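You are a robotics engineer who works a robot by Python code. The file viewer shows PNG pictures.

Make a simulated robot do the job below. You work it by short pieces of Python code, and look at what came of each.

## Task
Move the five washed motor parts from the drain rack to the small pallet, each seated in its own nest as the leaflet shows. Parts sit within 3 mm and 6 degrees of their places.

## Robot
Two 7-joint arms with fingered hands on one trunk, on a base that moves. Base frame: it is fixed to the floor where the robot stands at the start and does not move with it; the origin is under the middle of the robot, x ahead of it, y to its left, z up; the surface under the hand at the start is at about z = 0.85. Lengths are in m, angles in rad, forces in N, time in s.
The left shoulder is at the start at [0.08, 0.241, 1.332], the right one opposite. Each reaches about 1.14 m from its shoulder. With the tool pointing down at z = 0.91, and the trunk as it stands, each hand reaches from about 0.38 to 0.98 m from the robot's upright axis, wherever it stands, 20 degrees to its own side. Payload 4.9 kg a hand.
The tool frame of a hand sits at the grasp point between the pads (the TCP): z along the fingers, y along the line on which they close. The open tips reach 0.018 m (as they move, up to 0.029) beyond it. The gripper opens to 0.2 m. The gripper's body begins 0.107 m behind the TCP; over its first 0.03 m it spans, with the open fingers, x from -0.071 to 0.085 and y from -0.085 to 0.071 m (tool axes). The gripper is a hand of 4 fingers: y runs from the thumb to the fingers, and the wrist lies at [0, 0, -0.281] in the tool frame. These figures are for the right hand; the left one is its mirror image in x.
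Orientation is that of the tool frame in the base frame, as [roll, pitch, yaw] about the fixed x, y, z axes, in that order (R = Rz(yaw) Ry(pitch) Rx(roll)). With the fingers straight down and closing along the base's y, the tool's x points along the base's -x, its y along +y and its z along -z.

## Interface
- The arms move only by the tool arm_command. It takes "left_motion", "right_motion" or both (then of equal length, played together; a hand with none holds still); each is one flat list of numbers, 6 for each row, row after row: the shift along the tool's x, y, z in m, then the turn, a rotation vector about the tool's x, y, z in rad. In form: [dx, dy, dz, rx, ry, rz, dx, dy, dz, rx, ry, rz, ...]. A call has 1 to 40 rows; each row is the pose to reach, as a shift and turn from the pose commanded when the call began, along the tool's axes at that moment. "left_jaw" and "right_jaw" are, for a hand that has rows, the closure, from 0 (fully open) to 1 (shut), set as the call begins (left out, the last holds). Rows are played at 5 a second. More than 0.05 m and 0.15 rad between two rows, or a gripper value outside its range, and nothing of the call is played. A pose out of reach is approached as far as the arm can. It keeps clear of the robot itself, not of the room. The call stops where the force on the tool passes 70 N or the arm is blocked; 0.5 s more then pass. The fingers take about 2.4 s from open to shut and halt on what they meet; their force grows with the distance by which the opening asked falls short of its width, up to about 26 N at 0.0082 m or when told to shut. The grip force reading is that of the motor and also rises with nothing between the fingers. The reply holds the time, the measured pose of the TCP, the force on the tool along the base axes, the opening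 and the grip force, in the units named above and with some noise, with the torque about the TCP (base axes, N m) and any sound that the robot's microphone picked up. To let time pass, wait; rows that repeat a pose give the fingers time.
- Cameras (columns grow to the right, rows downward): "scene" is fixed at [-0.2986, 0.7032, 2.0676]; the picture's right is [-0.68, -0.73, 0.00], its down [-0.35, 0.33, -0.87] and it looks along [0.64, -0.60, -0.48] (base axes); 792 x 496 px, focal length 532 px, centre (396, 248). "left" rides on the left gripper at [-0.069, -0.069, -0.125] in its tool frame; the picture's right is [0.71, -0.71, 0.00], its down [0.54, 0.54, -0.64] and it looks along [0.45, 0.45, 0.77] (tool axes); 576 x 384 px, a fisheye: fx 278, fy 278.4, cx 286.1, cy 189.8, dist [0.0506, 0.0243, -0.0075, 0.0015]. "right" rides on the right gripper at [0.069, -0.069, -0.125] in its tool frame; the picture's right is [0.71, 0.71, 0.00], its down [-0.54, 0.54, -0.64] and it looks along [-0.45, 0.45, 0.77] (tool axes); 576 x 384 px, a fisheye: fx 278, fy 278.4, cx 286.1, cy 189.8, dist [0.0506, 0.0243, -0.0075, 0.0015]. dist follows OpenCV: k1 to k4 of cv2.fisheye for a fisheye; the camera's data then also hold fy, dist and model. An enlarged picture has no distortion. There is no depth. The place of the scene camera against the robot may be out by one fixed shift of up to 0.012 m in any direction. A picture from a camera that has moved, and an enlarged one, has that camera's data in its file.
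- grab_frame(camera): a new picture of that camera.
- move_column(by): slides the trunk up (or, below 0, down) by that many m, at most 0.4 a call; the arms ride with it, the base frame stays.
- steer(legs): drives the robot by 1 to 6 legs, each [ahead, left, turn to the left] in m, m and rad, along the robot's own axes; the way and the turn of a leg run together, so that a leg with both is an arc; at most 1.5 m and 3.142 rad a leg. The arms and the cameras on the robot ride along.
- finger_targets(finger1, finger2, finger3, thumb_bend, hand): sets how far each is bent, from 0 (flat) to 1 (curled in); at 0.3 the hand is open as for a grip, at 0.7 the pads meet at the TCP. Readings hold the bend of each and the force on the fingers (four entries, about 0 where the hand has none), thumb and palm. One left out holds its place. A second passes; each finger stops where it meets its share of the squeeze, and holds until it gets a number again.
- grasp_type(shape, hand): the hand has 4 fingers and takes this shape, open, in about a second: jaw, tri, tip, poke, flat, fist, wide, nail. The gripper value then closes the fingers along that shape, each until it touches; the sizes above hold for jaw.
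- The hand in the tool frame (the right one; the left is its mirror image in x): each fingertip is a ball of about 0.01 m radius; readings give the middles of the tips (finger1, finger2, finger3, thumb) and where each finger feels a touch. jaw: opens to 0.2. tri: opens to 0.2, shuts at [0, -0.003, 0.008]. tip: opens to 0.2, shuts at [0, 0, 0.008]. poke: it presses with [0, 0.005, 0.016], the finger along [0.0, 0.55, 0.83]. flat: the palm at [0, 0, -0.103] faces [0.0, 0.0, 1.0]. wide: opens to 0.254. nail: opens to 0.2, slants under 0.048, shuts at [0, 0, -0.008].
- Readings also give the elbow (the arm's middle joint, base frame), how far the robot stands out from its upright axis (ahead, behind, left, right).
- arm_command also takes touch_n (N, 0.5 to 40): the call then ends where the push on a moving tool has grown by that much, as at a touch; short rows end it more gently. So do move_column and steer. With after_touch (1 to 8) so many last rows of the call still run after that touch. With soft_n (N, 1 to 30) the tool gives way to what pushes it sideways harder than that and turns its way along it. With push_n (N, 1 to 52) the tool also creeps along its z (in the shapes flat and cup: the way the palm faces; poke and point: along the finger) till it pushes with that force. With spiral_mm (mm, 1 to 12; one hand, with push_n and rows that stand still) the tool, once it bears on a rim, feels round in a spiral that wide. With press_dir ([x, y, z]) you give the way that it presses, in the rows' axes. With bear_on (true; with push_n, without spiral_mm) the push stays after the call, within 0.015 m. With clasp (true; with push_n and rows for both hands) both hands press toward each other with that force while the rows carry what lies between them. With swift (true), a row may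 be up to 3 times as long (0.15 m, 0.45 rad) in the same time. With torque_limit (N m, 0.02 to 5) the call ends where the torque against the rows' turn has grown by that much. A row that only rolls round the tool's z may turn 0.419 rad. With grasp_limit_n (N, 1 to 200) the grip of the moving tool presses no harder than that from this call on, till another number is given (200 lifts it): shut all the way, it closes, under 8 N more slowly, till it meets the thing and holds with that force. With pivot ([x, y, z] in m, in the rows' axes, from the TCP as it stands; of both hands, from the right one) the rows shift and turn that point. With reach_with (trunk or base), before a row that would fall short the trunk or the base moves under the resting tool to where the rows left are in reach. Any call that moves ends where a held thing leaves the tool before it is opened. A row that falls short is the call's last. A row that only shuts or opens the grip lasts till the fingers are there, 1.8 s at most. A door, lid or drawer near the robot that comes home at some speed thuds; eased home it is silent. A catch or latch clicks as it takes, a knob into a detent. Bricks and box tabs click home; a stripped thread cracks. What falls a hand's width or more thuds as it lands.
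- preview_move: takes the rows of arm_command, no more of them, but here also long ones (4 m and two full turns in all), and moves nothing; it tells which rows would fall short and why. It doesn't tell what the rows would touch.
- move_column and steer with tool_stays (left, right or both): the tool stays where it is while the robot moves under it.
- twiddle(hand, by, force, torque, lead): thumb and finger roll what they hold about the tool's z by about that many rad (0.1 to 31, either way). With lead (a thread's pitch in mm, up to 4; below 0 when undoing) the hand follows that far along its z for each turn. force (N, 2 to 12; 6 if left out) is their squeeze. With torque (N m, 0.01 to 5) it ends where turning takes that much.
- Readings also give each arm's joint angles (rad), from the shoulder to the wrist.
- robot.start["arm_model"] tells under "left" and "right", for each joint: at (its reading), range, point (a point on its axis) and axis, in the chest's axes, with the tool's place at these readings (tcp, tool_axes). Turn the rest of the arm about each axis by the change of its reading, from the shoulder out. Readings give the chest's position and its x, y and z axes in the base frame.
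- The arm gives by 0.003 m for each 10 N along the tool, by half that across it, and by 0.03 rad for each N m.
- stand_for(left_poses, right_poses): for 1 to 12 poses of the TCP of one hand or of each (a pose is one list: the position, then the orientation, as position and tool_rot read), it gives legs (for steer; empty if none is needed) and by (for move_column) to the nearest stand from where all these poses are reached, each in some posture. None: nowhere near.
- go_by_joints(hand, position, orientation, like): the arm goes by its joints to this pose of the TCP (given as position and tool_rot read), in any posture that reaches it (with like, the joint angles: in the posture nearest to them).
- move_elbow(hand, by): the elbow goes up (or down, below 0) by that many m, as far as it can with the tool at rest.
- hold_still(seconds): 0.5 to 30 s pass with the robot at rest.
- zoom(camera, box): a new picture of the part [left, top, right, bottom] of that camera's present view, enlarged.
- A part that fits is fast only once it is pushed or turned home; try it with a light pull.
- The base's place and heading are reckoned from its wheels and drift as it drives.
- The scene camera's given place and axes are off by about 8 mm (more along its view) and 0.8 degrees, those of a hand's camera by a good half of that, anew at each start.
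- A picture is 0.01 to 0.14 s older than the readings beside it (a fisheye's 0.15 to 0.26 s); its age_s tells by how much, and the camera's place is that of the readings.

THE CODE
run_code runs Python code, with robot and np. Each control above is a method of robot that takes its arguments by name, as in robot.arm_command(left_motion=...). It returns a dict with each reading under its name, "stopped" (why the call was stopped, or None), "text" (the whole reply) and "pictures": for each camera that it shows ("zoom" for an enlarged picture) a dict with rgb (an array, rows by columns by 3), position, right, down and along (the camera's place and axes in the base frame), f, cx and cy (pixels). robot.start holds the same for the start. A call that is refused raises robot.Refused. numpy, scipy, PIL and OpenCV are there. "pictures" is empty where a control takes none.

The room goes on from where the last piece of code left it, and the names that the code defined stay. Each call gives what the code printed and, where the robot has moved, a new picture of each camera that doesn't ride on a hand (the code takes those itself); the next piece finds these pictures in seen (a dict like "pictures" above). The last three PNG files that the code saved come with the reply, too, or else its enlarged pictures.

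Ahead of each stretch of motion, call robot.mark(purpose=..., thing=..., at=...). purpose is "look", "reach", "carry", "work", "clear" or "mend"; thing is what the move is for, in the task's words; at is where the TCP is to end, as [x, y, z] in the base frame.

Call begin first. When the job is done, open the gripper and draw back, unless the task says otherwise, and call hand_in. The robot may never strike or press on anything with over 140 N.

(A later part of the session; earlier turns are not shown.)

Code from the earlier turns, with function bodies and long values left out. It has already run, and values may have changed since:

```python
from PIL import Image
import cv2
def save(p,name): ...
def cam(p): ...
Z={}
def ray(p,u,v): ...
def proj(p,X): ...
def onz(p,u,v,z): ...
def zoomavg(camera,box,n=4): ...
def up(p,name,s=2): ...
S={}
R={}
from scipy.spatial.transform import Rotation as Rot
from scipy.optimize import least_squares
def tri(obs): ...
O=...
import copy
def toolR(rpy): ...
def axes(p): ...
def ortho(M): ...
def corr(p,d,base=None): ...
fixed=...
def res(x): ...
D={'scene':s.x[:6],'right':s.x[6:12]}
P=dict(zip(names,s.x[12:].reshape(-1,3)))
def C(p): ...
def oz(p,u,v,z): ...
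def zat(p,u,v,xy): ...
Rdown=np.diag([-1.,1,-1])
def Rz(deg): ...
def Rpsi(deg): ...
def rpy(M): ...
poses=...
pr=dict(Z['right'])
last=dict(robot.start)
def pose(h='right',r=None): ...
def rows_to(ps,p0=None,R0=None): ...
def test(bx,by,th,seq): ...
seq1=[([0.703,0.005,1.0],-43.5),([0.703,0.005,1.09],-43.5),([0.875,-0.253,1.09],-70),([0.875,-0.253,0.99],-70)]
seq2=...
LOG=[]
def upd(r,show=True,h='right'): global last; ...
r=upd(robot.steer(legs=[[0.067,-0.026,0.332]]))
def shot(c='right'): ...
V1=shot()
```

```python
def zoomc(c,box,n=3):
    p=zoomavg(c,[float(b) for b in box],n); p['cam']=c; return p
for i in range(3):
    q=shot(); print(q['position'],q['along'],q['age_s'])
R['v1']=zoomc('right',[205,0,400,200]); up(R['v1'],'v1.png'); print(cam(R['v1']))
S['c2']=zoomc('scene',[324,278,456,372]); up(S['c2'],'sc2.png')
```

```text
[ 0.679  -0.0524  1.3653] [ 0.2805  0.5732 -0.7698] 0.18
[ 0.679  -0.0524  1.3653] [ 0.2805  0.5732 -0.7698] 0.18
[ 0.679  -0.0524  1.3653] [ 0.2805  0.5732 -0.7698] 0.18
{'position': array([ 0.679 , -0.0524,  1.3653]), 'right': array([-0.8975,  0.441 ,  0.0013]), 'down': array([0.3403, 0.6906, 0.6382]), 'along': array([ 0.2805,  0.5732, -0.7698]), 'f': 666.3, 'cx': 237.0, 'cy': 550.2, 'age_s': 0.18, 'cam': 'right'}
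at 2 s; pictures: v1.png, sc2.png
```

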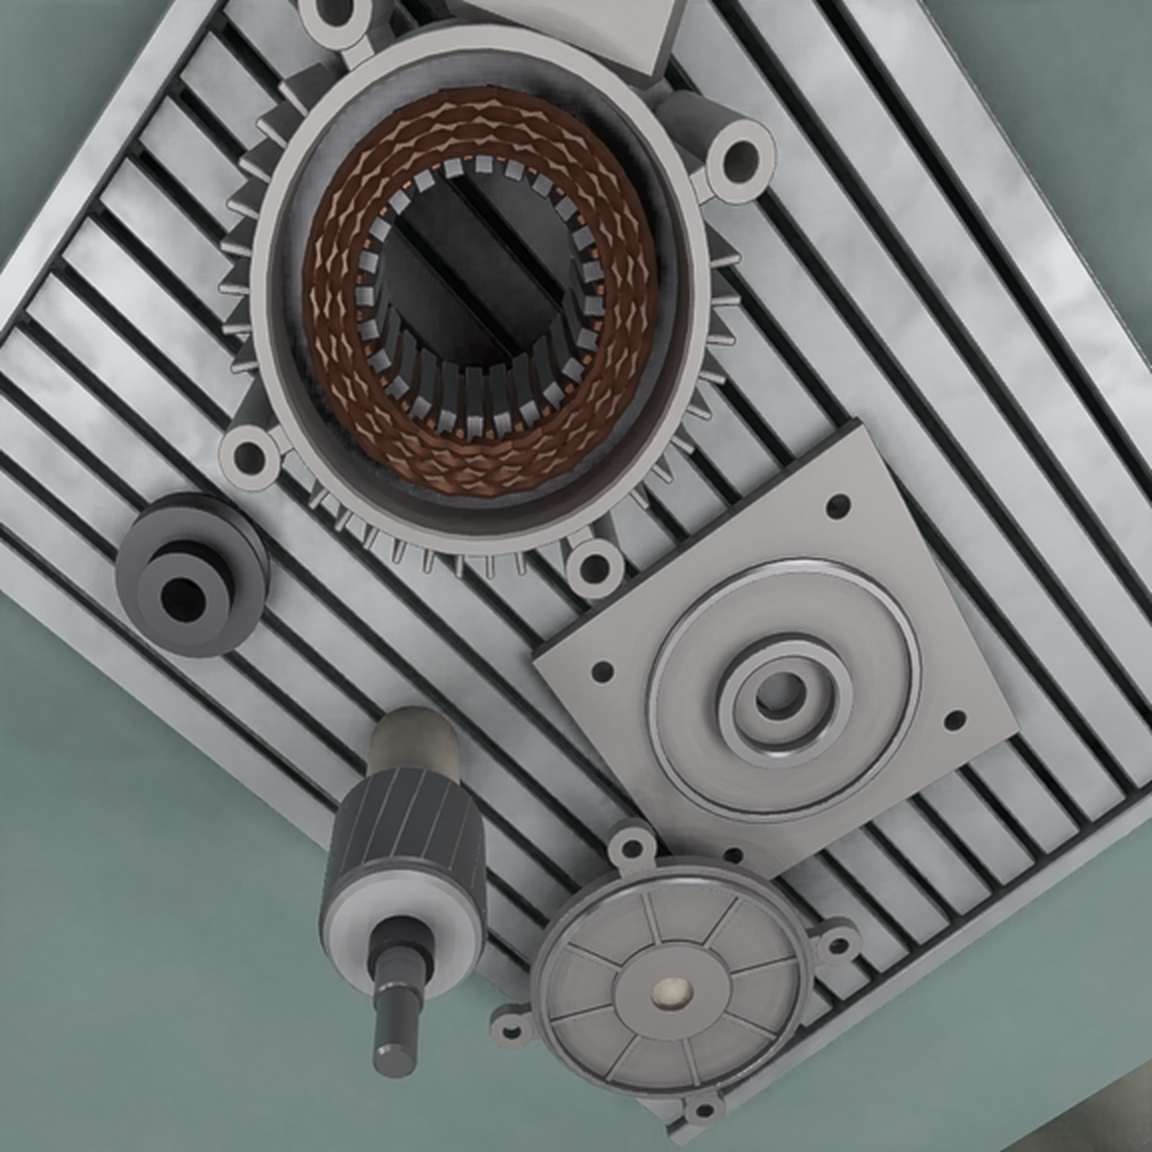

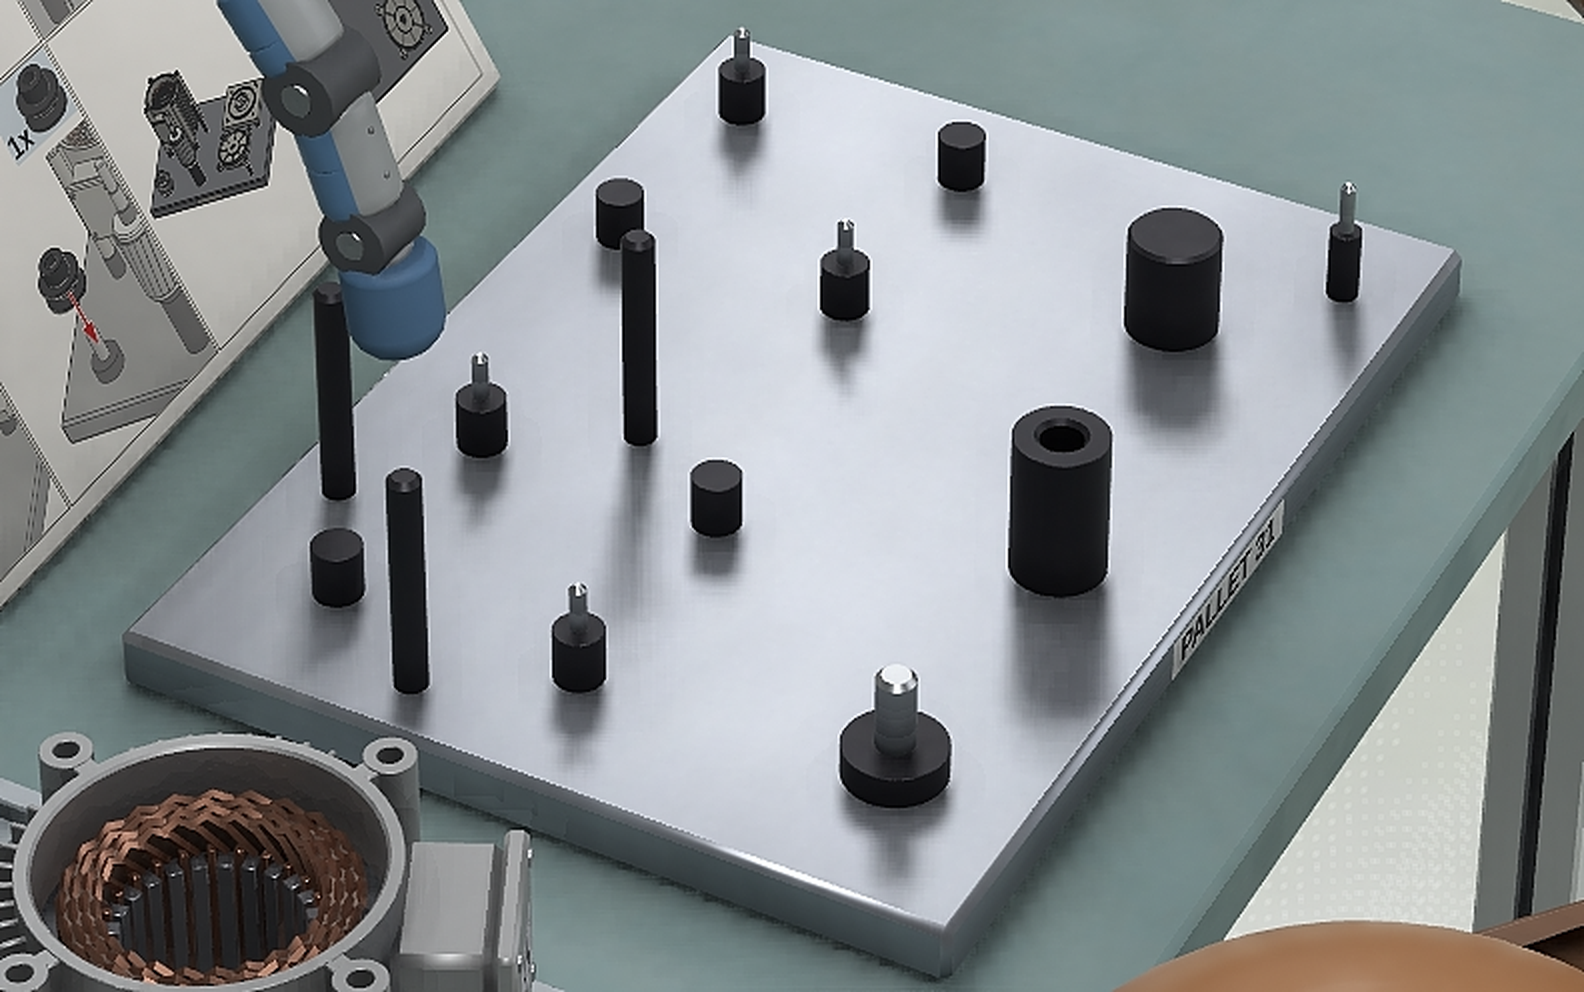

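```python
from scipy.spatial.transform import Slerp
cmd=[np.array([0.7226,0.0345,1.2388]),Rpsi(18.87)]
def path(way,v=0.2,w=0.6,rnd=0.03,nmin=2,start=None):
    """rows through waypoints (pos,R), corners rounded, eased speed"""
    pts=[tuple(start or cmd)]+[(np.array(p,float),M) for p,M in way]
    R0=pts[0][1]
    Q=np.array([np.r_[p,Rot.from_matrix(M@R0.T).as_rotvec()*v/w] for p,M in pts])
    dense=[Q[0]]
    for i in range(1,len(Q)-1):
        a,b,c=Q[i-1],Q[i],Q[i+1]; la,lc=np.linalg.norm(b-a),np.linalg.norm(c-b)
        r_=rnd[i-1] if hasattr(rnd,'__len__') else rnd
        A_=b+(a-b)/la*min(r_,la*0.5); C_=b+(c-b)/lc*min(r_,lc*0.5)
        for t in np.linspace(0,1,12): dense.append((1-t)**2*A_+2*t*(1-t)*b+t*t*C_)
    dense.append(Q[-1]); dense=np.array(dense); d=np.diff(dense,axis=0)
    s=np.r_[0,np.cumsum(np.maximum(np.linalg.norm(d[:,:3],axis=1),np.linalg.norm(d[:,3:],axis=1))+1e-9)]
    n=max(nmin,int(np.ceil(s[-1]/(v*0.2)))+3)
    k=np.arange(n)+0.5; sp=np.minimum(1,np.minimum(k,n-k)/3.); u=np.cumsum(sp)/sp.sum()*s[-1]
    out=np.stack([np.interp(u,s,dense[:,j]) for j in range(6)],1)
    return [(q[:3],Rot.from_rotvec(q[3:]*w/v).as_matrix()@R0) for q in out]
def play(ps,**kw):
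    global cmd
    r=upd(robot.arm_command(right_motion=rows_to(ps,*cmd),**kw))
    if r['stopped'] is None: cmd=[np.array(ps[-1][0]),ps[-1][1]]
    else: print('STOPPED; cmd not updated'); 
    p,M=pose(); print('  meas-cmd mm',np.round((p-cmd[0])*1000,1),'deg',np.round(Rot.from_matrix(M@cmd[1].T).as_rotvec(degrees=True),2),'joints',r['right_joint angles'],'chest z',r['chest position'][2])
    return r
def go(way,v=0.2,w=0.6,rnd=0.03,nmin=2,**kw): return play(path(way,v,w,rnd,nmin),**kw)
VIEWS={'v1':dict(tcp=pose(),cmd=copy.deepcopy(cmd)),'v0':dict(tcp=pose(r=robot.start))}
for k in 'abc': R[k]['view']='v0'
R['v1']['view']='v1'
robot.mark(purpose='reach',thing='motor housing',at=[0.703,0.005,1.09])
r=go([([0.703,0.005,1.09],Rpsi(-43.5))])
VIEWS['v2']=dict(tcp=pose(),cmd=copy.deepcopy(cmd))
V2=shot(); up(V2,'v.png'); print(cam(V2))
```

```text
t 5.5 stop None pos [0.7017 0.0036 1.0914] tilt/psi [ -0.26  -0.06 -43.35] F [-0.5, 0.0, 0.9] M [0.0, -0.01, -0.01] w 0.1997 g 0.0
  meas-cmd mm [-1.3 -1.4  1.4] deg [-0.23  0.14  0.15] joints [0.859, 1.642, -1.525, 2.032, 1.655, -1.581, 0.689] chest z 1.3329
{'position': array([0.6039, 0.0013, 1.2177]), 'right': array([-0.0276,  0.9996, -0.002 ]), 'down': array([0.7686, 0.0224, 0.6393]), 'along': array([ 0.6391,  0.0161, -0.7689]), 'f': 278.0, 'cx': 286.1, 'cy': 189.8, 'fy': 278.4, 'dist': array([ 0.0506,  0.0243, -0.0075,  0.0015]), 'model': 'fisheye', 'age_s': 0.183, 'cam': 'right'}
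at 5 s; pictures: scene, v.png
```

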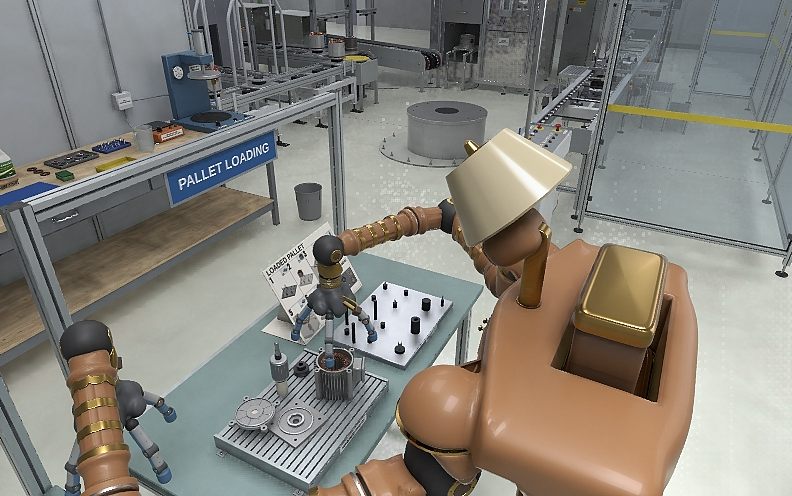

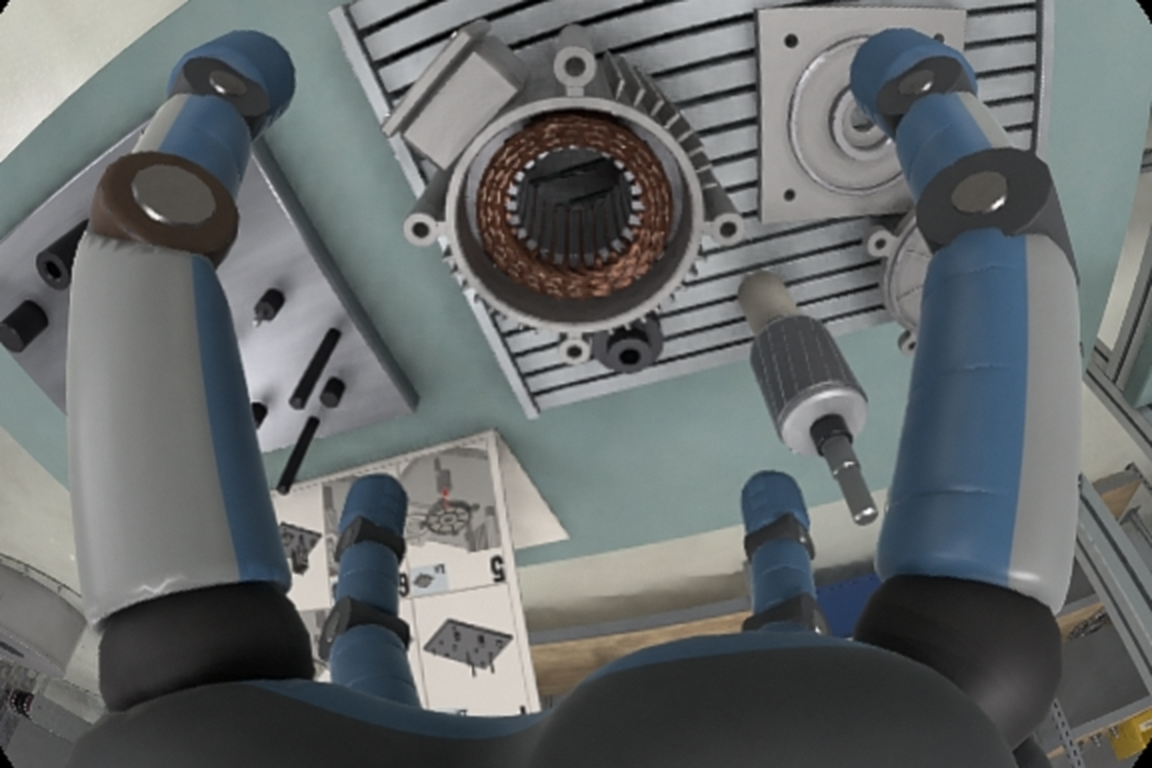

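```python
R['v2a']=zoomc('right',[190,5,385,200]); up(R['v2a'],'v2a.png')
R['v2b']=zoomc('right',[330,0,490,275]); up(R['v2b'],'v2b.png')
R['v2c']=zoomc('right',[105,130,225,260]); up(R['v2c'],'v2c.png')
for k in ['v2a','v2b','v2c']: R[k]['view']='v2'
```

```text
at 5 s; pictures: v2a.png, v2b.png, v2c.png
```

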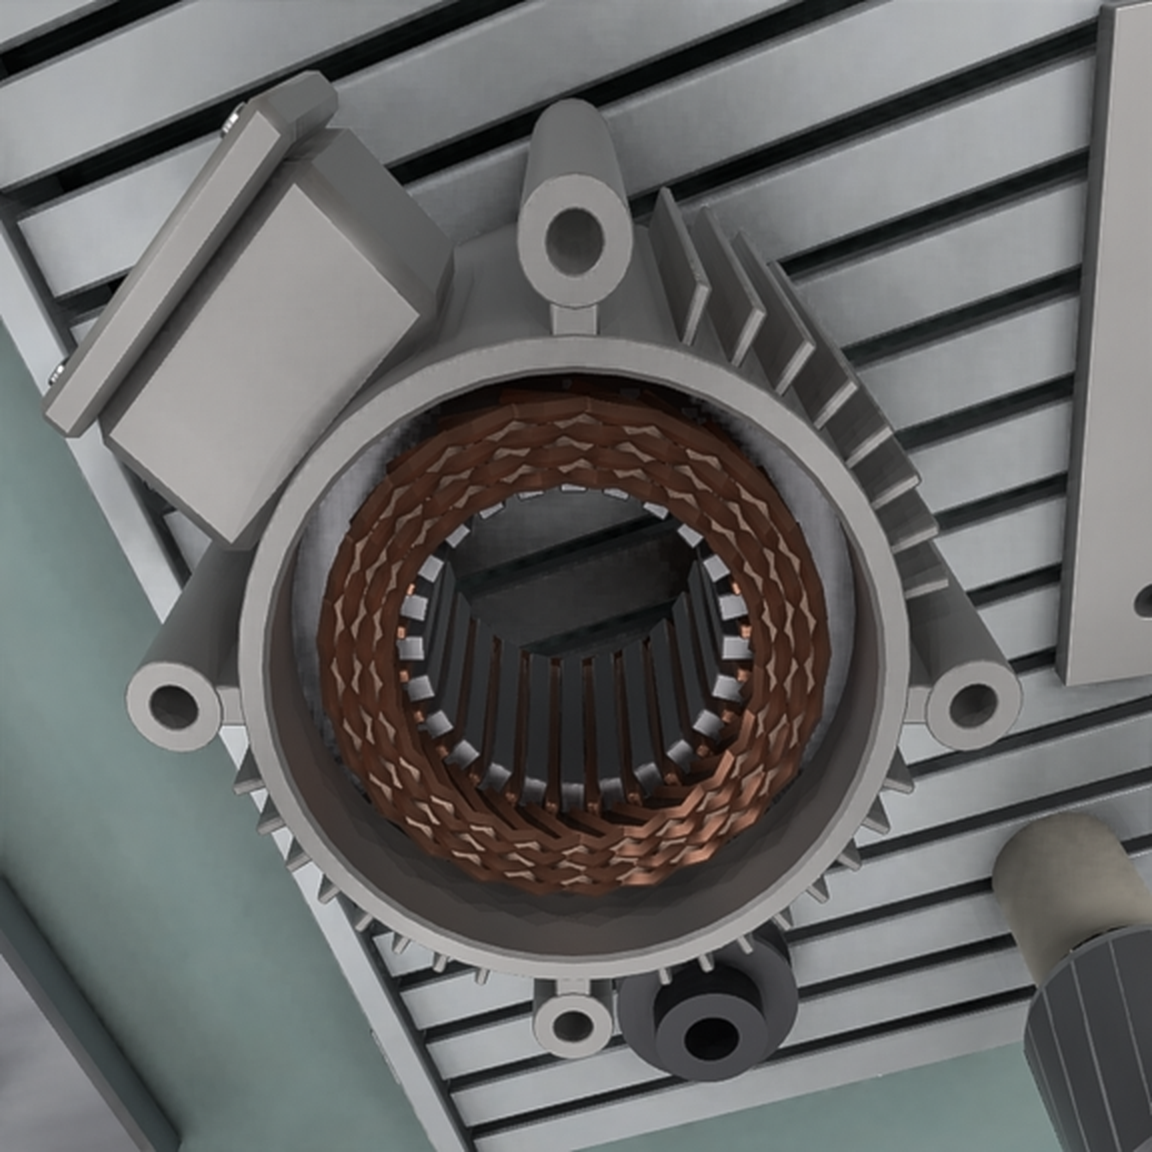

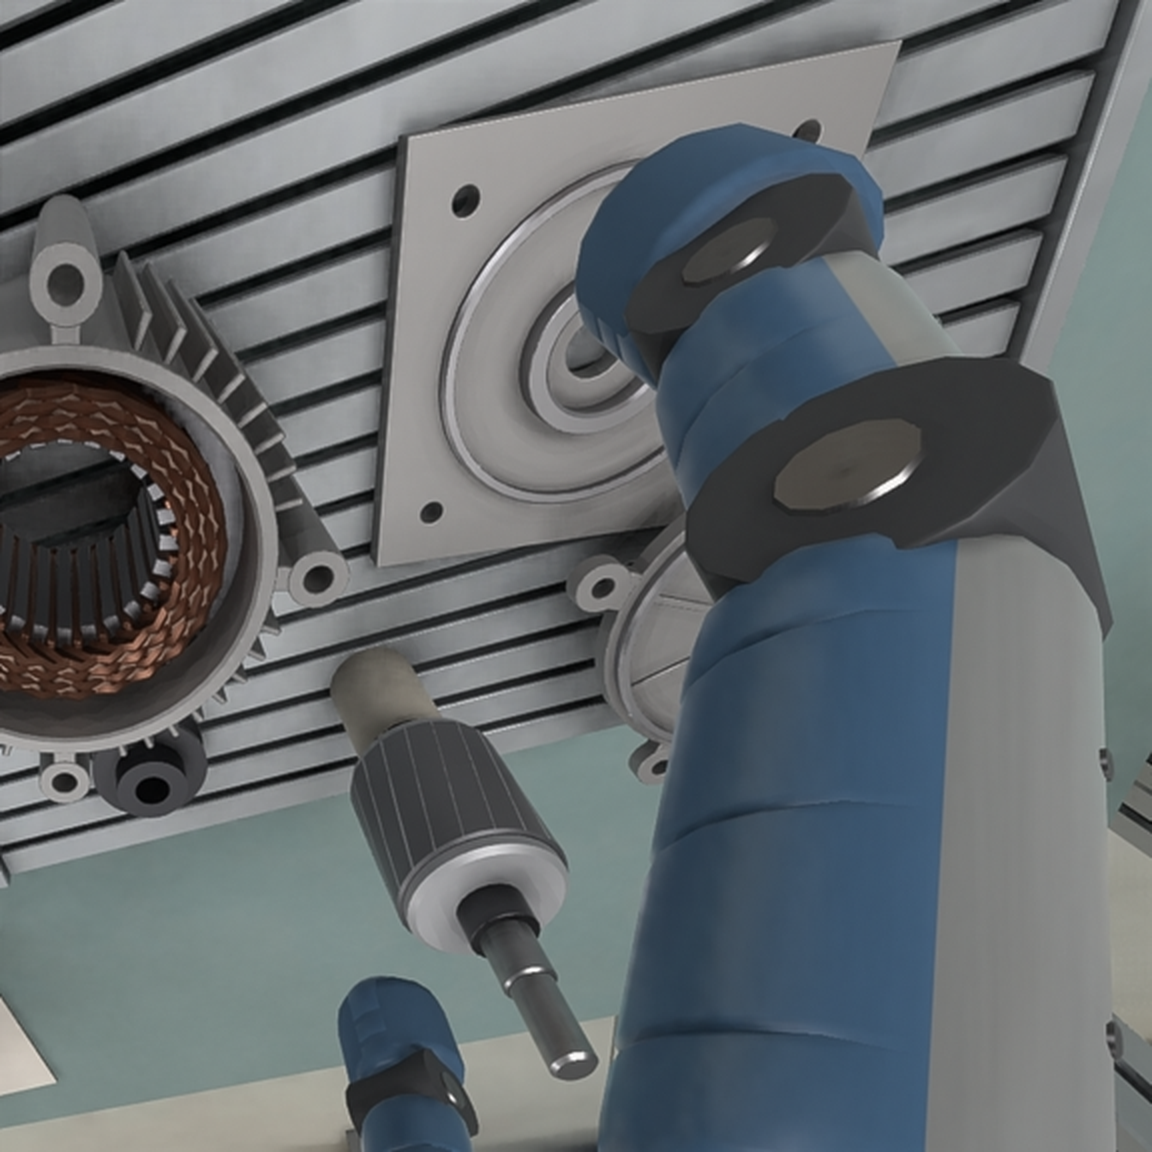

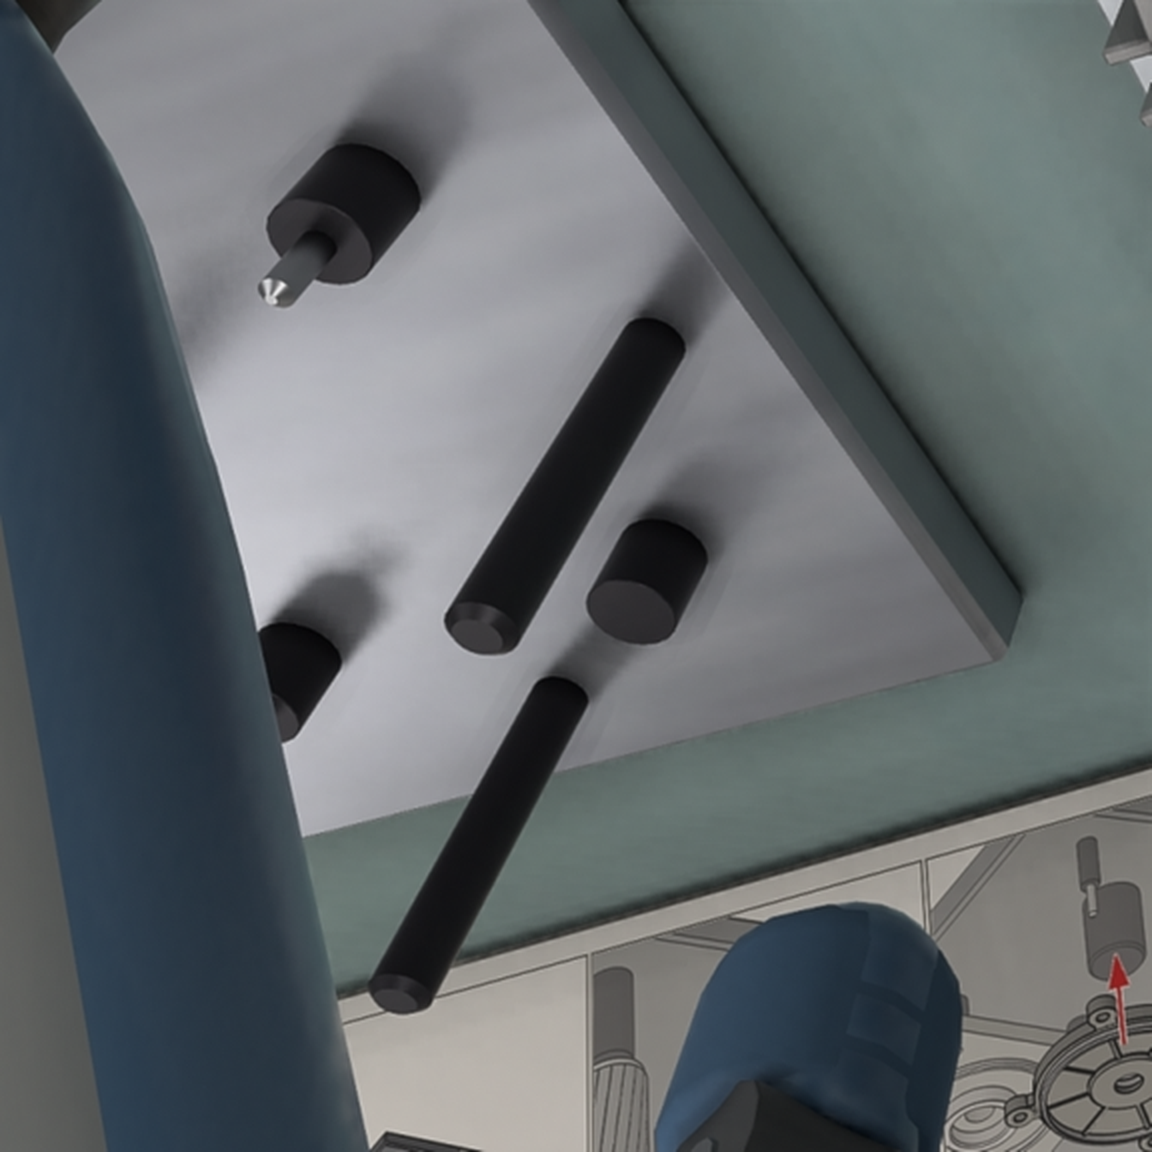

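```python
from scipy.ndimage import map_coordinates, gaussian_filter
from scipy.sparse import lil_matrix
def add(k,p,u,v): O.setdefault(k,[]).append((p,u,v))
for k,(u,v) in dict(H1=(249,458),H3=(740,161),H4=(594,568),F1=(603,671),F2=(838,506),F3=(955,720),F4=(733,856),E1=(511,1030),E2=(632,848),E3=(838,945),E4=(705,1111),Rtop=(395,1061),Ptop=(183,600)).items(): add(k,R['v1'],u,v)
add('E4',S['b'],259,538)
for k,(u,v) in dict(H1=(572,1026),H2=(173,707),H3=(575,241),H4=(974,706),Ptop=(712,1038)).items(): add(k,R['v2a'],u,v)
for k,(u,v) in dict(F1=(431,512),F2=(466,201),E2=(601,586),Rtop=(574,1067)).items(): add(k,R['v2b'],u,v)
for k,(u,v) in dict(ha_tip=(272,299),post1=(478,636),post2=(397,1000),hd=(630,612)).items(): add(k,R['v2c'],u,v)
for k in ['c1','c2','c3','fc_tip','hc_tip','ha_tip']: O.pop(k)
for k,(u,v) in dict(ha=(579,628),hc=(481,396),fa=(845,262),fc=(742,70),fd=(620,193),post3=(638,238)).items(): pass
add('ha',R['v2c'],319,241); add('ha',R['b'],752,748); add('ha',S['c2'],579,628)
add('hc',R['b'],435,868); add('hc',S['c2'],481,396)
def camc(p,Dm):
    if p['cam']=='scene': return corr(p,Dm['scene'])
    q=corr(p,Dm['right']); v=p.get('view')
    if v in Dm:
        d=Dm[v]; c=VIEWS[v]['tcp'][0]; Rv=Rot.from_rotvec(d[3:]).as_matrix(); q=dict(q)
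        q['position']=c+Rv@(q['position']-c)+d[:3]
        for a in ('right','down','along'): q[a]=Rv@q[a]
    return q
def C(p): return camc(p,D)
def gray(p):
    if 'g' not in p: p['g']=gaussian_filter(p['rgb'].astype(float).mean(2),0.7)
    return p['g']
def circ_pts(X,rad,n=48,ax=None):
    a=np.linspace(0,2*np.pi,n,endpoint=False); c=np.stack([np.cos(a),np.sin(a),0*a],1)*rad
    return X+(c if ax is None else c@ax.T)
def refine(p,X,rad,pol,uv=None,w=4,q=None,ax=None,mask=None):
    """centre (2x px) of a circle; pol=+1: brighter outside"""
    q=q or C(p); c0=proj(q,X)[0]; e=proj(q,circ_pts(X,rad,48,ax))-c0
    c=np.array(uv)/2. if uv is not None else c0.copy(); sc=1.
    t=np.roll(e,-1,0)-np.roll(e,1,0); n=np.stack([t[:,1],-t[:,0]],1); n/=np.linalg.norm(n,axis=1)[:,None]; n*=np.sign((n*e).sum(1))[:,None]
    for ww in (w,max(2,w/2)):
        s=np.arange(-ww,ww+.01,.25); pts=(c+sc*e)[:,None]+s[None,:,None]*n[:,None]
        I=map_coordinates(gray(p),[pts[...,1]-.5,pts[...,0]-.5],order=3,mode='nearest'); g=np.gradient(I,axis=1)*pol
        if pol==0: g=abs(np.gradient(I,axis=1))
        j=g.argmax(1); wt=np.clip(g.max(1),0,None); wt=np.minimum(wt/np.median(wt),1)*((j>0)&(j<len(s)-1)); off=s[j]
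        if mask is not None: wt=wt*mask
        A_=np.c_[n,(n*e).sum(1)]
        x=least_squares(lambda x:(A_@x-off)*wt,np.zeros(3),loss='cauchy',f_scale=0.4).x
        c=c+x[:2]; sc+=x[2]
    return c*2,sc*rad,np.median(abs(A_@x-off))
RAD={**{f'{a}{i}':(0.0035,1) for a in 'HFE' for i in range(1,5)},'Ptop':(0.0058,1)}
for k in O:
    if k in RAD:
        for i,(p,u,v) in enumerate(O[k]):
            c,rr,e=refine(p,P[k],*RAD[k],uv=(u,v),w=3); print(k,p.get('view','sc'),np.round(c-[u,v],1),round(rr*1000,2),round(e,2),end=' | ')
            if np.linalg.norm(c-[u,v])<3: O[k][i]=(p,*c)
        print()
level=[['H1','H2','H3','H4'],['F1','F2','F3','F4'],['E1','E2','E3','E4'],['hb','hd','fb','ha','hc'],['post1','post2']]
NOM=np.array([0.069,-0.069,-0.125])
def tcp_from_cam(p):
    M=ortho(axes(p))@CAMR.T; return np.array(p['position'])-M@NOM,M
a_=np.sqrt(.5); s_,c_=np.sin(np.radians(39.75)),np.cos(np.radians(39.75))
CAMR=np.array([[a_,a_,0],[-a_*c_,a_*c_,-s_],[-a_*s_,a_*s_,c_]]).T
VP={'v0':R['a'],'v1':R['v1'],'v2':R['v2a']}
def BA(verbose=True):
    global D,P
    names=list(O); vs=list(VP); nv=len(vs)
    pics={}
    for i,k in enumerate(names):
        for p,u,v in O[k]: pics.setdefault(id(p),[p,[],[]]); pics[id(p)][1].append(i); pics[id(p)][2].append([u,v])
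    tc={v:tcp_from_cam(VP[v]) for v in vs}
    def unpack(x):
        Dm={'scene':x[:6],'right':x[6:12]}
        for i,v in enumerate(vs): Dm[v]=x[12+6*i:18+6*i]
        return Dm,x[12+6*nv:].reshape(-1,3)
    def res(x):
        Dm,X=unpack(x); out=[x[:3]/0.012,x[3:6]/0.012,x[6:9]/0.003,x[9:12]/0.006]
        for v in vs:
            sp=np.array([.004,.004,.0012]) if v=='v0' else np.full(3,.0012); sr=np.array([.002,.002,.005]) if v=='v0' else np.full(3,.002)
            d=Dm[v]; out+=[d[:3]/sp,d[3:]/sr]
            p_,M_=VIEWS[v]['tcp']; out+=[(tc[v][0]+d[:3]-p_)/sp]
        for p,idx,uv in pics.values(): out.append(((proj(camc(p,Dm),X[idx])*2-uv)/1.0).ravel())
        for p,u,v,Xf in fixed: out.append((proj(corr(p,Dm['scene']),Xf)[0]*2-[u,v])/20)
        for g in level:
            z=np.array([X[names.index(k),2] for k in g]); out.append((z-z.mean())/0.0001)
        return np.concatenate(out)
    x0=np.concatenate([D['scene'],D['right']]+[D.get(v,np.zeros(6)) for v in vs]+[P[k] for k in names])
    s=least_squares(res,x0,loss='soft_l1',x_scale=0.001)
    D,X=unpack(s.x); P.update(dict(zip(names,X)))
    cov=np.linalg.inv(s.jac.T@s.jac); sd=np.sqrt(np.diag(cov))
    if verbose:
        for k in D: print(k,D[k])
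        print('sd',sd[:12],'rms',np.sqrt(np.mean(s.fun**2)))
        for k in names: print(k,P[k],[np.round(np.linalg.norm(proj(C(p),P[k])[0]*2-[u,v]),1).item() for p,u,v in O[k]])
for v in VP: print(v,tcp_from_cam(VP[v])[0]-VIEWS[v]['tcp'][0],Rot.from_matrix(tcp_from_cam(VP[v])[1]@VIEWS[v]['tcp'][1].T).as_rotvec())
BA()
for a in 'HFE':
    c=np.mean([P[f'{a}{i}'] for i in range(1,5)],0); print(a,c,[(round(np.linalg.norm(P[f'{a}{i}']-c)*1000,2),round(np.degrees(np.arctan2(*(P[f'{a}{i}']-c)[1::-1])),2)) for i in range(1,5)])
```

```text
H1 sc [-0.3  0.9] 3.8 0.19 | H1 v0 [-0.4  0.2] 3.74 0.03 | H1 v1 [0.6 0.7] 3.89 0.02 | H1 v2 [1.1 0.9] 3.85 0.07 | 
H2 sc [-0.1  0.9] 3.8 0.13 | H2 v0 [0.8 2. ] 3.78 0.03 | H2 v2 [0.8 0.9] 3.9 0.02 | 
H3 sc [-0.4  1.3] 3.81 0.19 | H3 v0 [0.7 2. ] 3.8 0.06 | H3 v1 [1.2 1.5] 3.91 0.0 | H3 v2 [-0.2  1.2] 3.91 0.22 | 
H4 sc [0.8 0.8] 3.84 0.03 | H4 v0 [0.6 2. ] 3.73 0.08 | H4 v1 [0.9 1.5] 3.86 0.03 | H4 v2 [-0.4  0.3] 3.87 0.07 | 
F1 sc [0.3 1.2] 3.93 0.08 | F1 v0 [-1.5 -0.6] 3.24 0.19 | F1 v1 [-0.3  1.1] 3.89 0.0 | F1 v2 [0.5 0.7] 3.88 0.01 | 
F2 sc [-0.  1.] 3.96 0.02 | F2 v0 [0.2 1.5] 3.78 0.0 | F2 v1 [0.5 0.8] 3.96 0.0 | F2 v2 [-0.1  0.2] 3.96 0.01 | 
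F3 sc [0.2 1.2] 3.98 0.03 | F3 v0 [0.5 0.8] 3.74 0.0 | F3 v1 [0.3 0.7] 3.88 0.0 | 
F4 sc [0.9 1.3] 3.9 0.16 | F4 v0 [-0.2  0.7] 3.65 0.02 | F4 v1 [ 0.6 -0. ] 3.65 0.22 | 
E1 sc [0.3 1.1] 3.79 0.19 | E1 v0 [0.3 0.9] 3.42 0.01 | E1 v1 [1.  1.9] 3.55 0.05 | 
E2 sc [0.2 1.4] 3.69 0.17 | E2 v0 [0.4 1.6] 3.49 0.02 | E2 v1 [0.4 1.3] 3.66 0.01 | E2 v2 [2.3 2.4] 3.66 0.1 | 
E3 sc [0.6 1.4] 3.76 0.07 | E3 v0 [0.4 0.5] 3.48 0.02 | E3 v1 [1.  1.5] 3.58 0.02 | 
Ptop sc [0.3 1. ] 7.23 0.03 | Ptop v0 [1.5 0.7] 7.19 0.0 | Ptop v1 [0.4 0.3] 7.24 0.02 | Ptop v2 [-0.2  1.4] 7.27 0.01 | 
E4 v1 [0.1 0.1] 3.58 0.02 | E4 sc [1.  1.1] 3.78 0.2 | 
v0 [ 0.0011 -0.0024 -0.0006] [ 0.0035 -0.0033  0.0002]
v1 [-0.0014  0.0009  0.0025] [ 0.0016 -0.0004  0.0001]
v2 [-0.0003  0.0001  0.0013] [ 0.0021 -0.0023 -0.0012]
scene [ 0.0014  0.0095  0.0013 -0.0036  0.001  -0.011 ]
right [-0.0001  0.0019  0.0016 -0.0016  0.0015  0.0055]
v0 [0.0013 0.0018 0.0006 0.0007 0.     0.002 ]
v1 [ 0.0003 -0.0003 -0.0012  0.0002  0.0004 -0.0001]
v2 [ 0.0002 -0.0003 -0.0011 -0.0006  0.0004 -0.0004]
sd [0.0059 0.0033 0.0065 0.0017 0.0042 0.0028 0.0013 0.0017 0.002  0.0019 0.0033 0.004 ] rms 0.46015560676683603
H1 [0.7698 0.0067 0.9999] [0.4, 0.4, 0.2, 0.1]
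H2 [ 0.7055 -0.0609  0.9999] [0.1, 0.4, 0.1]
H3 [0.6378 0.0034 0.9999] [0.2, 0.3, 0.2, 0.2]
H4 [0.7021 0.0711 0.9999] [0.3, 0.1, 0.2, 0.1]
F1 [0.7196 0.1389 0.9   ] [0.2, 1.6, 0.3, 0.6]
F2 [0.628  0.1218 0.8999] [0.0, 0.4, 0.2, 0.4]
F3 [0.611  0.2135 0.8999] [0.2, 0.4, 0.2]
F4 [0.7025 0.2305 0.8999] [0.1, 0.3, 0.3]
E1 [0.8081 0.2476 0.9314] [0.2, 0.4, 0.1]
E2 [0.7331 0.192  0.9314] [0.2, 0.4, 0.5, 2.3]
E3 [0.6776 0.267  0.9314] [0.1, 0.2, 0.2]
Rtop [0.7957 0.1381 1.083 ] [0.6, 0.8, 0.5, 0.3]
Ptop [0.8316 0.0459 0.9223] [0.7, 0.7, 0.2, 0.3]
pulpin [ 0.712  -0.2681  0.9123] [0.2, 0.2]
hb [ 0.8478 -0.3125  0.892 ] [0.8, 0.7]
hd [ 0.9038 -0.193   0.892 ] [0.9, 2.8, 0.3]
post1 [ 0.8502 -0.1806  0.957 ] [0.6, 1.0, 0.2]
post2 [ 0.9469 -0.2266  0.957 ] [0.2, 0.5, 0.3]
fb [ 0.9421 -0.5174  0.892 ] [1.1, 0.9]
epost [ 0.8241 -0.5101  0.9114] [0.4, 0.2]
E4 [0.7525 0.3226 0.9314] [0.1, 0.1]
ha [ 0.8162 -0.2242  0.892 ] [1.4, 2.0, 0.8]
hc [ 0.936  -0.2815  0.892 ] [0.3, 0.4]
H [0.7038 0.0051 0.9999] [(np.float64(66.0), np.float64(1.44)), (np.float64(66.01), np.float64(-88.55)), (np.float64(66.01), np.float64(-178.57)), (np.float64(66.0), np.float64(91.44))]
F [0.6653 0.1762 0.8999] [(np.float64(65.92), np.float64(-34.46)), (np.float64(65.92), np.float64(-124.44)), (np.float64(65.91), np.float64(145.5)), (np.float64(65.87), np.float64(55.56))]
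E [0.7428 0.2573 0.9314] [(np.float64(65.98), np.float64(-8.45)), (np.float64(66.03), np.float64(-98.49)), (np.float64(65.95), np.float64(171.5)), (np.float64(65.98), np.float64(81.54))]
at 5 s; pictures: none, as the robot has not moved
```

```python
def cen(a): return np.mean([P[f'{a}{i}'] for i in range(1,5)],0)
Hc=cen('H')
def t2(o): return tri([(C(p),(u+.4)/2,(v+1)/2) for p,u,v in o])
def hloc(X): return np.round(Rz(-226.44)@(X-Hc)*1000,1)
for n,o in dict(boxwall=[(R['a'],487,313),(R['v2a'],419,315)],boxout=[(R['a'],492,234),(R['v2a'],296,184)],boxwall2=[(R['a'],323,318),(R['v2a'],233,541)]).items():
    X,e=t2(o); print(n,hloc(X),np.round(e,4))
for z in (0.987,0.989,0.991): print(z,[hloc(oz(R['v2a'],u,v,z)) for u,v in [(257,112),(277,135),(47,413),(70,432)]])
print([hloc(t2(o)[0]) for o in [[(R['v2a'],257,112),(S['a'],1306,450)],[(R['v2a'],47,413),(S['a'],1316,302)]]])
# fin top corners
print('fin',hloc(t2([(R['v2a'],704,289),(S['a'],1057,513)])[0]),hloc(t2([(R['v2a'],691,340),(S['a'],1050,497)])[0]),t2([(R['v2a'],704,289),(S['a'],1057,513)])[1])
def overlay(p,circles,name,s=2,q=None):
    im=np.array(Image.fromarray(p['rgb']).resize((p['rgb'].shape[1]*s,p['rgb'].shape[0]*s),Image.LANCZOS)); q=q or C(p)
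    for c in circles:
        X,rad=c[0],c[1]; ax=c[2] if len(c)>2 else None
        for u,v in proj(q,circ_pts(np.array(X),rad,max(16,int(rad*2500)),ax))*s-0.5:
            if abs(u)<1e4 and abs(v)<1e4: cv2.circle(im,(int(u*16),int(v*16)),16,(255,0,0),-1,cv2.LINE_AA,4)
    Image.fromarray(im).save(name)
zz=0.892
for n,(u,v,z) in dict(fa=(845,262,zz),fc=(742,70,zz),fd=(620,193,zz),post3=(638,238,.957),rot=(1062,435,0.927),epin=(1345,232,0.8985),pul=(896,744,0.885)).items():
    P[n]=oz(S['c2'],u+.4,v+1,z)
cs=[]
for k in ['ha','hb','hc','hd','fa','fb','fc','fd']: cs+=[(P[k],0.008),(np.r_[P[k][:2],0.872],0.008)]
for k in ['ha','hc','fa','fc']: cs+=[(P[k]+[0,0,0.014],0.003)]
for k in ['post1','post2','post3']: cs+=[(P[k]-[0,0,.002],0.0055),(np.r_[P[k][:2],0.872],0.0055)]
cs+=[(P['rot'],0.015),(P['rot'],0.0075),(np.r_[P['rot'][:2],0.872],0.015),(P['epost'],0.0155),(np.r_[P['epost'][:2],0.872],0.0155),(P['epin'],0.005),(np.r_[P['epin'][:2],0.872],0.005),(P['pul'],0.016),(np.r_[P['pul'][:2],0.872],0.016),(P['pulpin'],0.006)]
overlay(S['c2'],cs,'ov.png')
for k in ['fa','fb','fc','fd','post3','rot','epost','epin','pul','pulpin']: print(k,P[k])
```

```text
boxwall [ 55.2 -23.2 -11.6] [0.0003 0.0003]
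boxout [ 77.9 -22.7 -14.8] [0.0002 0.0002]
boxwall2 [ 54.9  22.8 -12.2] [0. 0.]
0.987 [array([ 86.6, -25.7, -12.9]), array([ 83.1, -25.6, -12.9]), array([ 86.5,  27.4, -12.9]), array([ 82.6,  27.3, -12.9])]
0.989 [array([ 86.4, -26.1, -10.9]), array([ 83. , -25.9, -10.9]), array([ 86.4,  26.6, -10.9]), array([ 82.5,  26.4, -10.9])]
0.991 [array([ 86.3, -26.5,  -8.9]), array([ 82.9, -26.3,  -8.9]), array([86.2, 25.7, -8.9]), array([82.3, 25.6, -8.9])]
[array([ 87. , -25.7, -12.5]), array([ 86.4,  26.6, -10.8])]
fin [ 29.3 -54.9  -7. ] [ 26.5 -49.3  -6.9] [np.float64(0.0005102853253907536), np.float64(0.0005102853253909265)]
fa [ 0.9099 -0.4294  0.892 ]
fb [ 0.9421 -0.5174  0.892 ]
fc [ 1.0284 -0.4857  0.892 ]
fd [ 0.997  -0.3978  0.892 ]
post3 [ 0.9    -0.3233  0.957 ]
rot [ 0.7518 -0.3814  0.927 ]
epost [ 0.8241 -0.5101  0.9114]
epin [ 0.7961 -0.5699  0.8985]
pul [ 0.7101 -0.2672  0.885 ]
pulpin [ 0.712  -0.2681  0.9123]
at 5 s; pictures: ov.png
```

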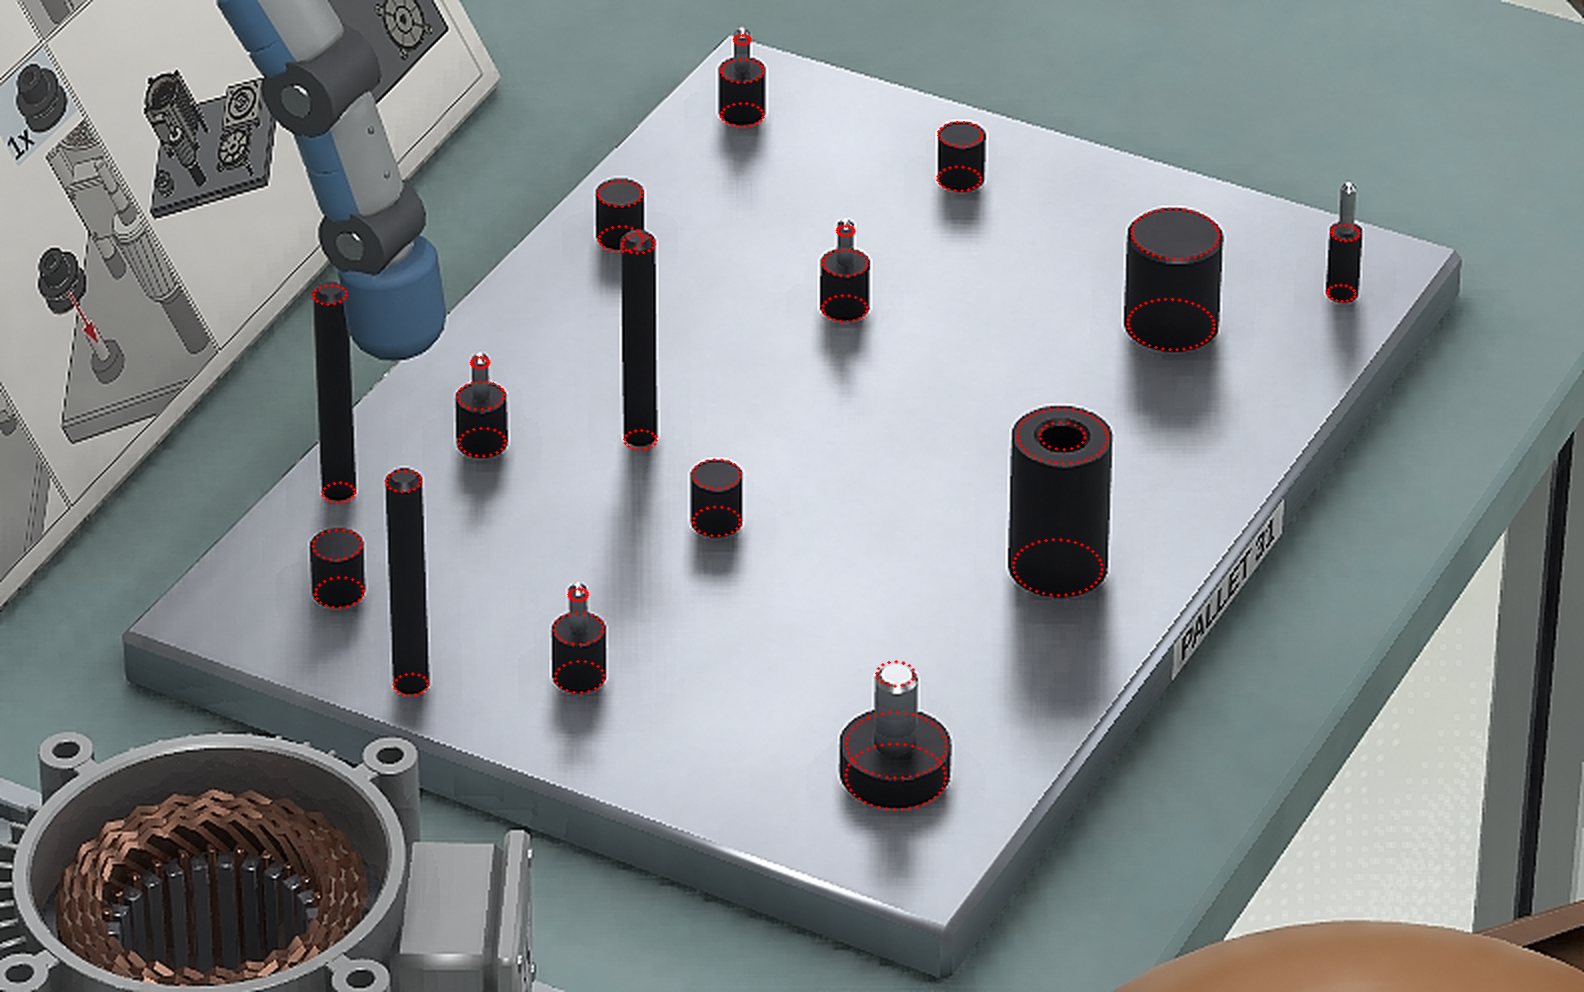

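```python
cmd=[np.array([0.7016,0.0034,1.0914]),Rpsi(-43.42)]
robot.mark(purpose='reach',thing='motor housing',at=[0.7038,0.0051,0.992])
r=go([([0.7038,0.0051,0.992],Rpsi(-43.56))],v=0.15)
def fing(r=None):
    r=r or last
    print('bend',r['right_bend'],'ff',r['right_finger forces'],'tips',r['right_fingertips'],[ (k,r[k]) for k in r if 'touch' in k or 'sound' in k])
fing()
if r['stopped'] is None and np.linalg.norm(r['right_wrist_force'])<4:
    r=upd(robot.finger_targets(hand='right',finger1=0.7,finger2=0.7,finger3=0.7,thumb_bend=0.7)); fing(); print(r['text'])
V=shot(); up(V,'v.png')
```

```text
t 7.3 stop None pos [0.703  0.0068 0.9916] tilt/psi [ -0.38  -0.06 -43.52] F [0.2, -0.3, -0.4] M [0.01, 0.02, 0.0] w 0.1997 g 0.0
  meas-cmd mm [-0.8  1.7 -0.4] deg [-0.31  0.22  0.04] joints [0.845, 1.566, -1.684, 2.021, 1.515, -1.475, 0.695] chest z 1.3263
bend [0.3, 0.3, 0.3, 0.3] ff [0.0, 0.1, 0.1, 0.0, 0.1, 0.1] tips [[0.1087, 0.0007, 0.0075], [0.0008, 0.1096, 0.0083], [-0.1095, 0.0002, 0.008], [0.0, -0.1105, 0.0082]] []
t 8.6 stop None pos [0.7012 0.0046 0.994 ] tilt/psi [ -0.89   0.   -43.87] F [-5.4, -5.4, 7.1] M [-0.32, 0.29, 0.01] w 0.0917 g 15.9
bend [0.45, 0.4, 0.44, 0.54] ff [1.2, 8.5, 2.6, 0.0, 18.8, 0.0] tips [[0.0678, 0.0006, 0.0171], [0.0, 0.0838, 0.0162], [-0.0715, 0.0003, 0.0171], [0.0006, -0.0818, 0.0162]] [('right_touch', [[0.0601, 0.0014, 0.0167], [-0.0011, 0.0769, 0.0153], [-0.0631, 0.0005, 0.0174], [-0.0006, -0.0756, 0.0056]])]
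t: 8.6
left_position: [0.6055, 0.5975, 1.1699]
left_tool_rot: [-3.141, -0.001, -2.814]
left_wrist_force: [-1.0, 0.0, 0.8]
left_mean force: [-0.01, 0.08, -0.04]
left_moment: [0.05, 0.01, 0.01]
left_width: 0.1998
left_grip_force: 0.0
left_shape: jaw
left_bend: [0.3, 0.3, 0.3, 0.3]
left_finger forces: [0.0, 0.0, 0.1, 0.0, 0.1, 0.0]
left_fingertips: [[-0.1094, 0.0001, 0.008], [-0.0006, 0.1097, 0.0076], [0.1103, -0.0001, 0.0084], [0.0, -0.1095, 0.0079]]
left_joint angles: [0.958, 1.428, -1.129, 1.618, 1.435, -2.012, 2.168]
left_elbow: [0.2274, 0.6547, 1.2802]
right_position: [0.7012, 0.0046, 0.994]
right_tool_rot: [-3.126, 0.0, 2.376]
right_wrist_force: [-5.4, -5.4, 7.1]
right_mean force: [-4.75, -5.46, 3.41]
right_moment: [-0.32, 0.29, 0.01]
right_width: 0.0917
right_grip_force: 15.9
right_shape: fingers
right_bend: [0.45, 0.4, 0.44, 0.54]
right_finger forces: [1.2, 8.5, 2.6, 0.0, 18.8, 0.0]
right_fingertips: [[0.0678, 0.0006, 0.0171], [0.0, 0.0838, 0.0162], [-0.0715, 0.0003, 0.0171], [0.0006, -0.0818, 0.0162]]
right_touch: [[0.0601, 0.0014, 0.0167], [-0.0011, 0.0769, 0.0153], [-0.0631, 0.0005, 0.0174], [-0.0006, -0.0756, 0.0056]]
right_joint angles: [0.841, 1.567, -1.682, 2.016, 1.525, -1.484, 0.7]
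right_elbow: [0.6286, -0.4026, 1.3193]
trunk travel left (down, up): [-0.344, 0.496]
robot x, y, heading: [0.0708, -0.0151, 0.33]
stands out: [0.825, 0.3, 0.674, 0.623]
chest position: [0.0735, -0.0118, 1.3268]
chest axes: [[0.9466, 0.3225, -0.0036], [-0.3225, 0.9466, -0.0003], [0.0033, 0.0014, 1.0]]
at 9 s; pictures: scene, v.png
```

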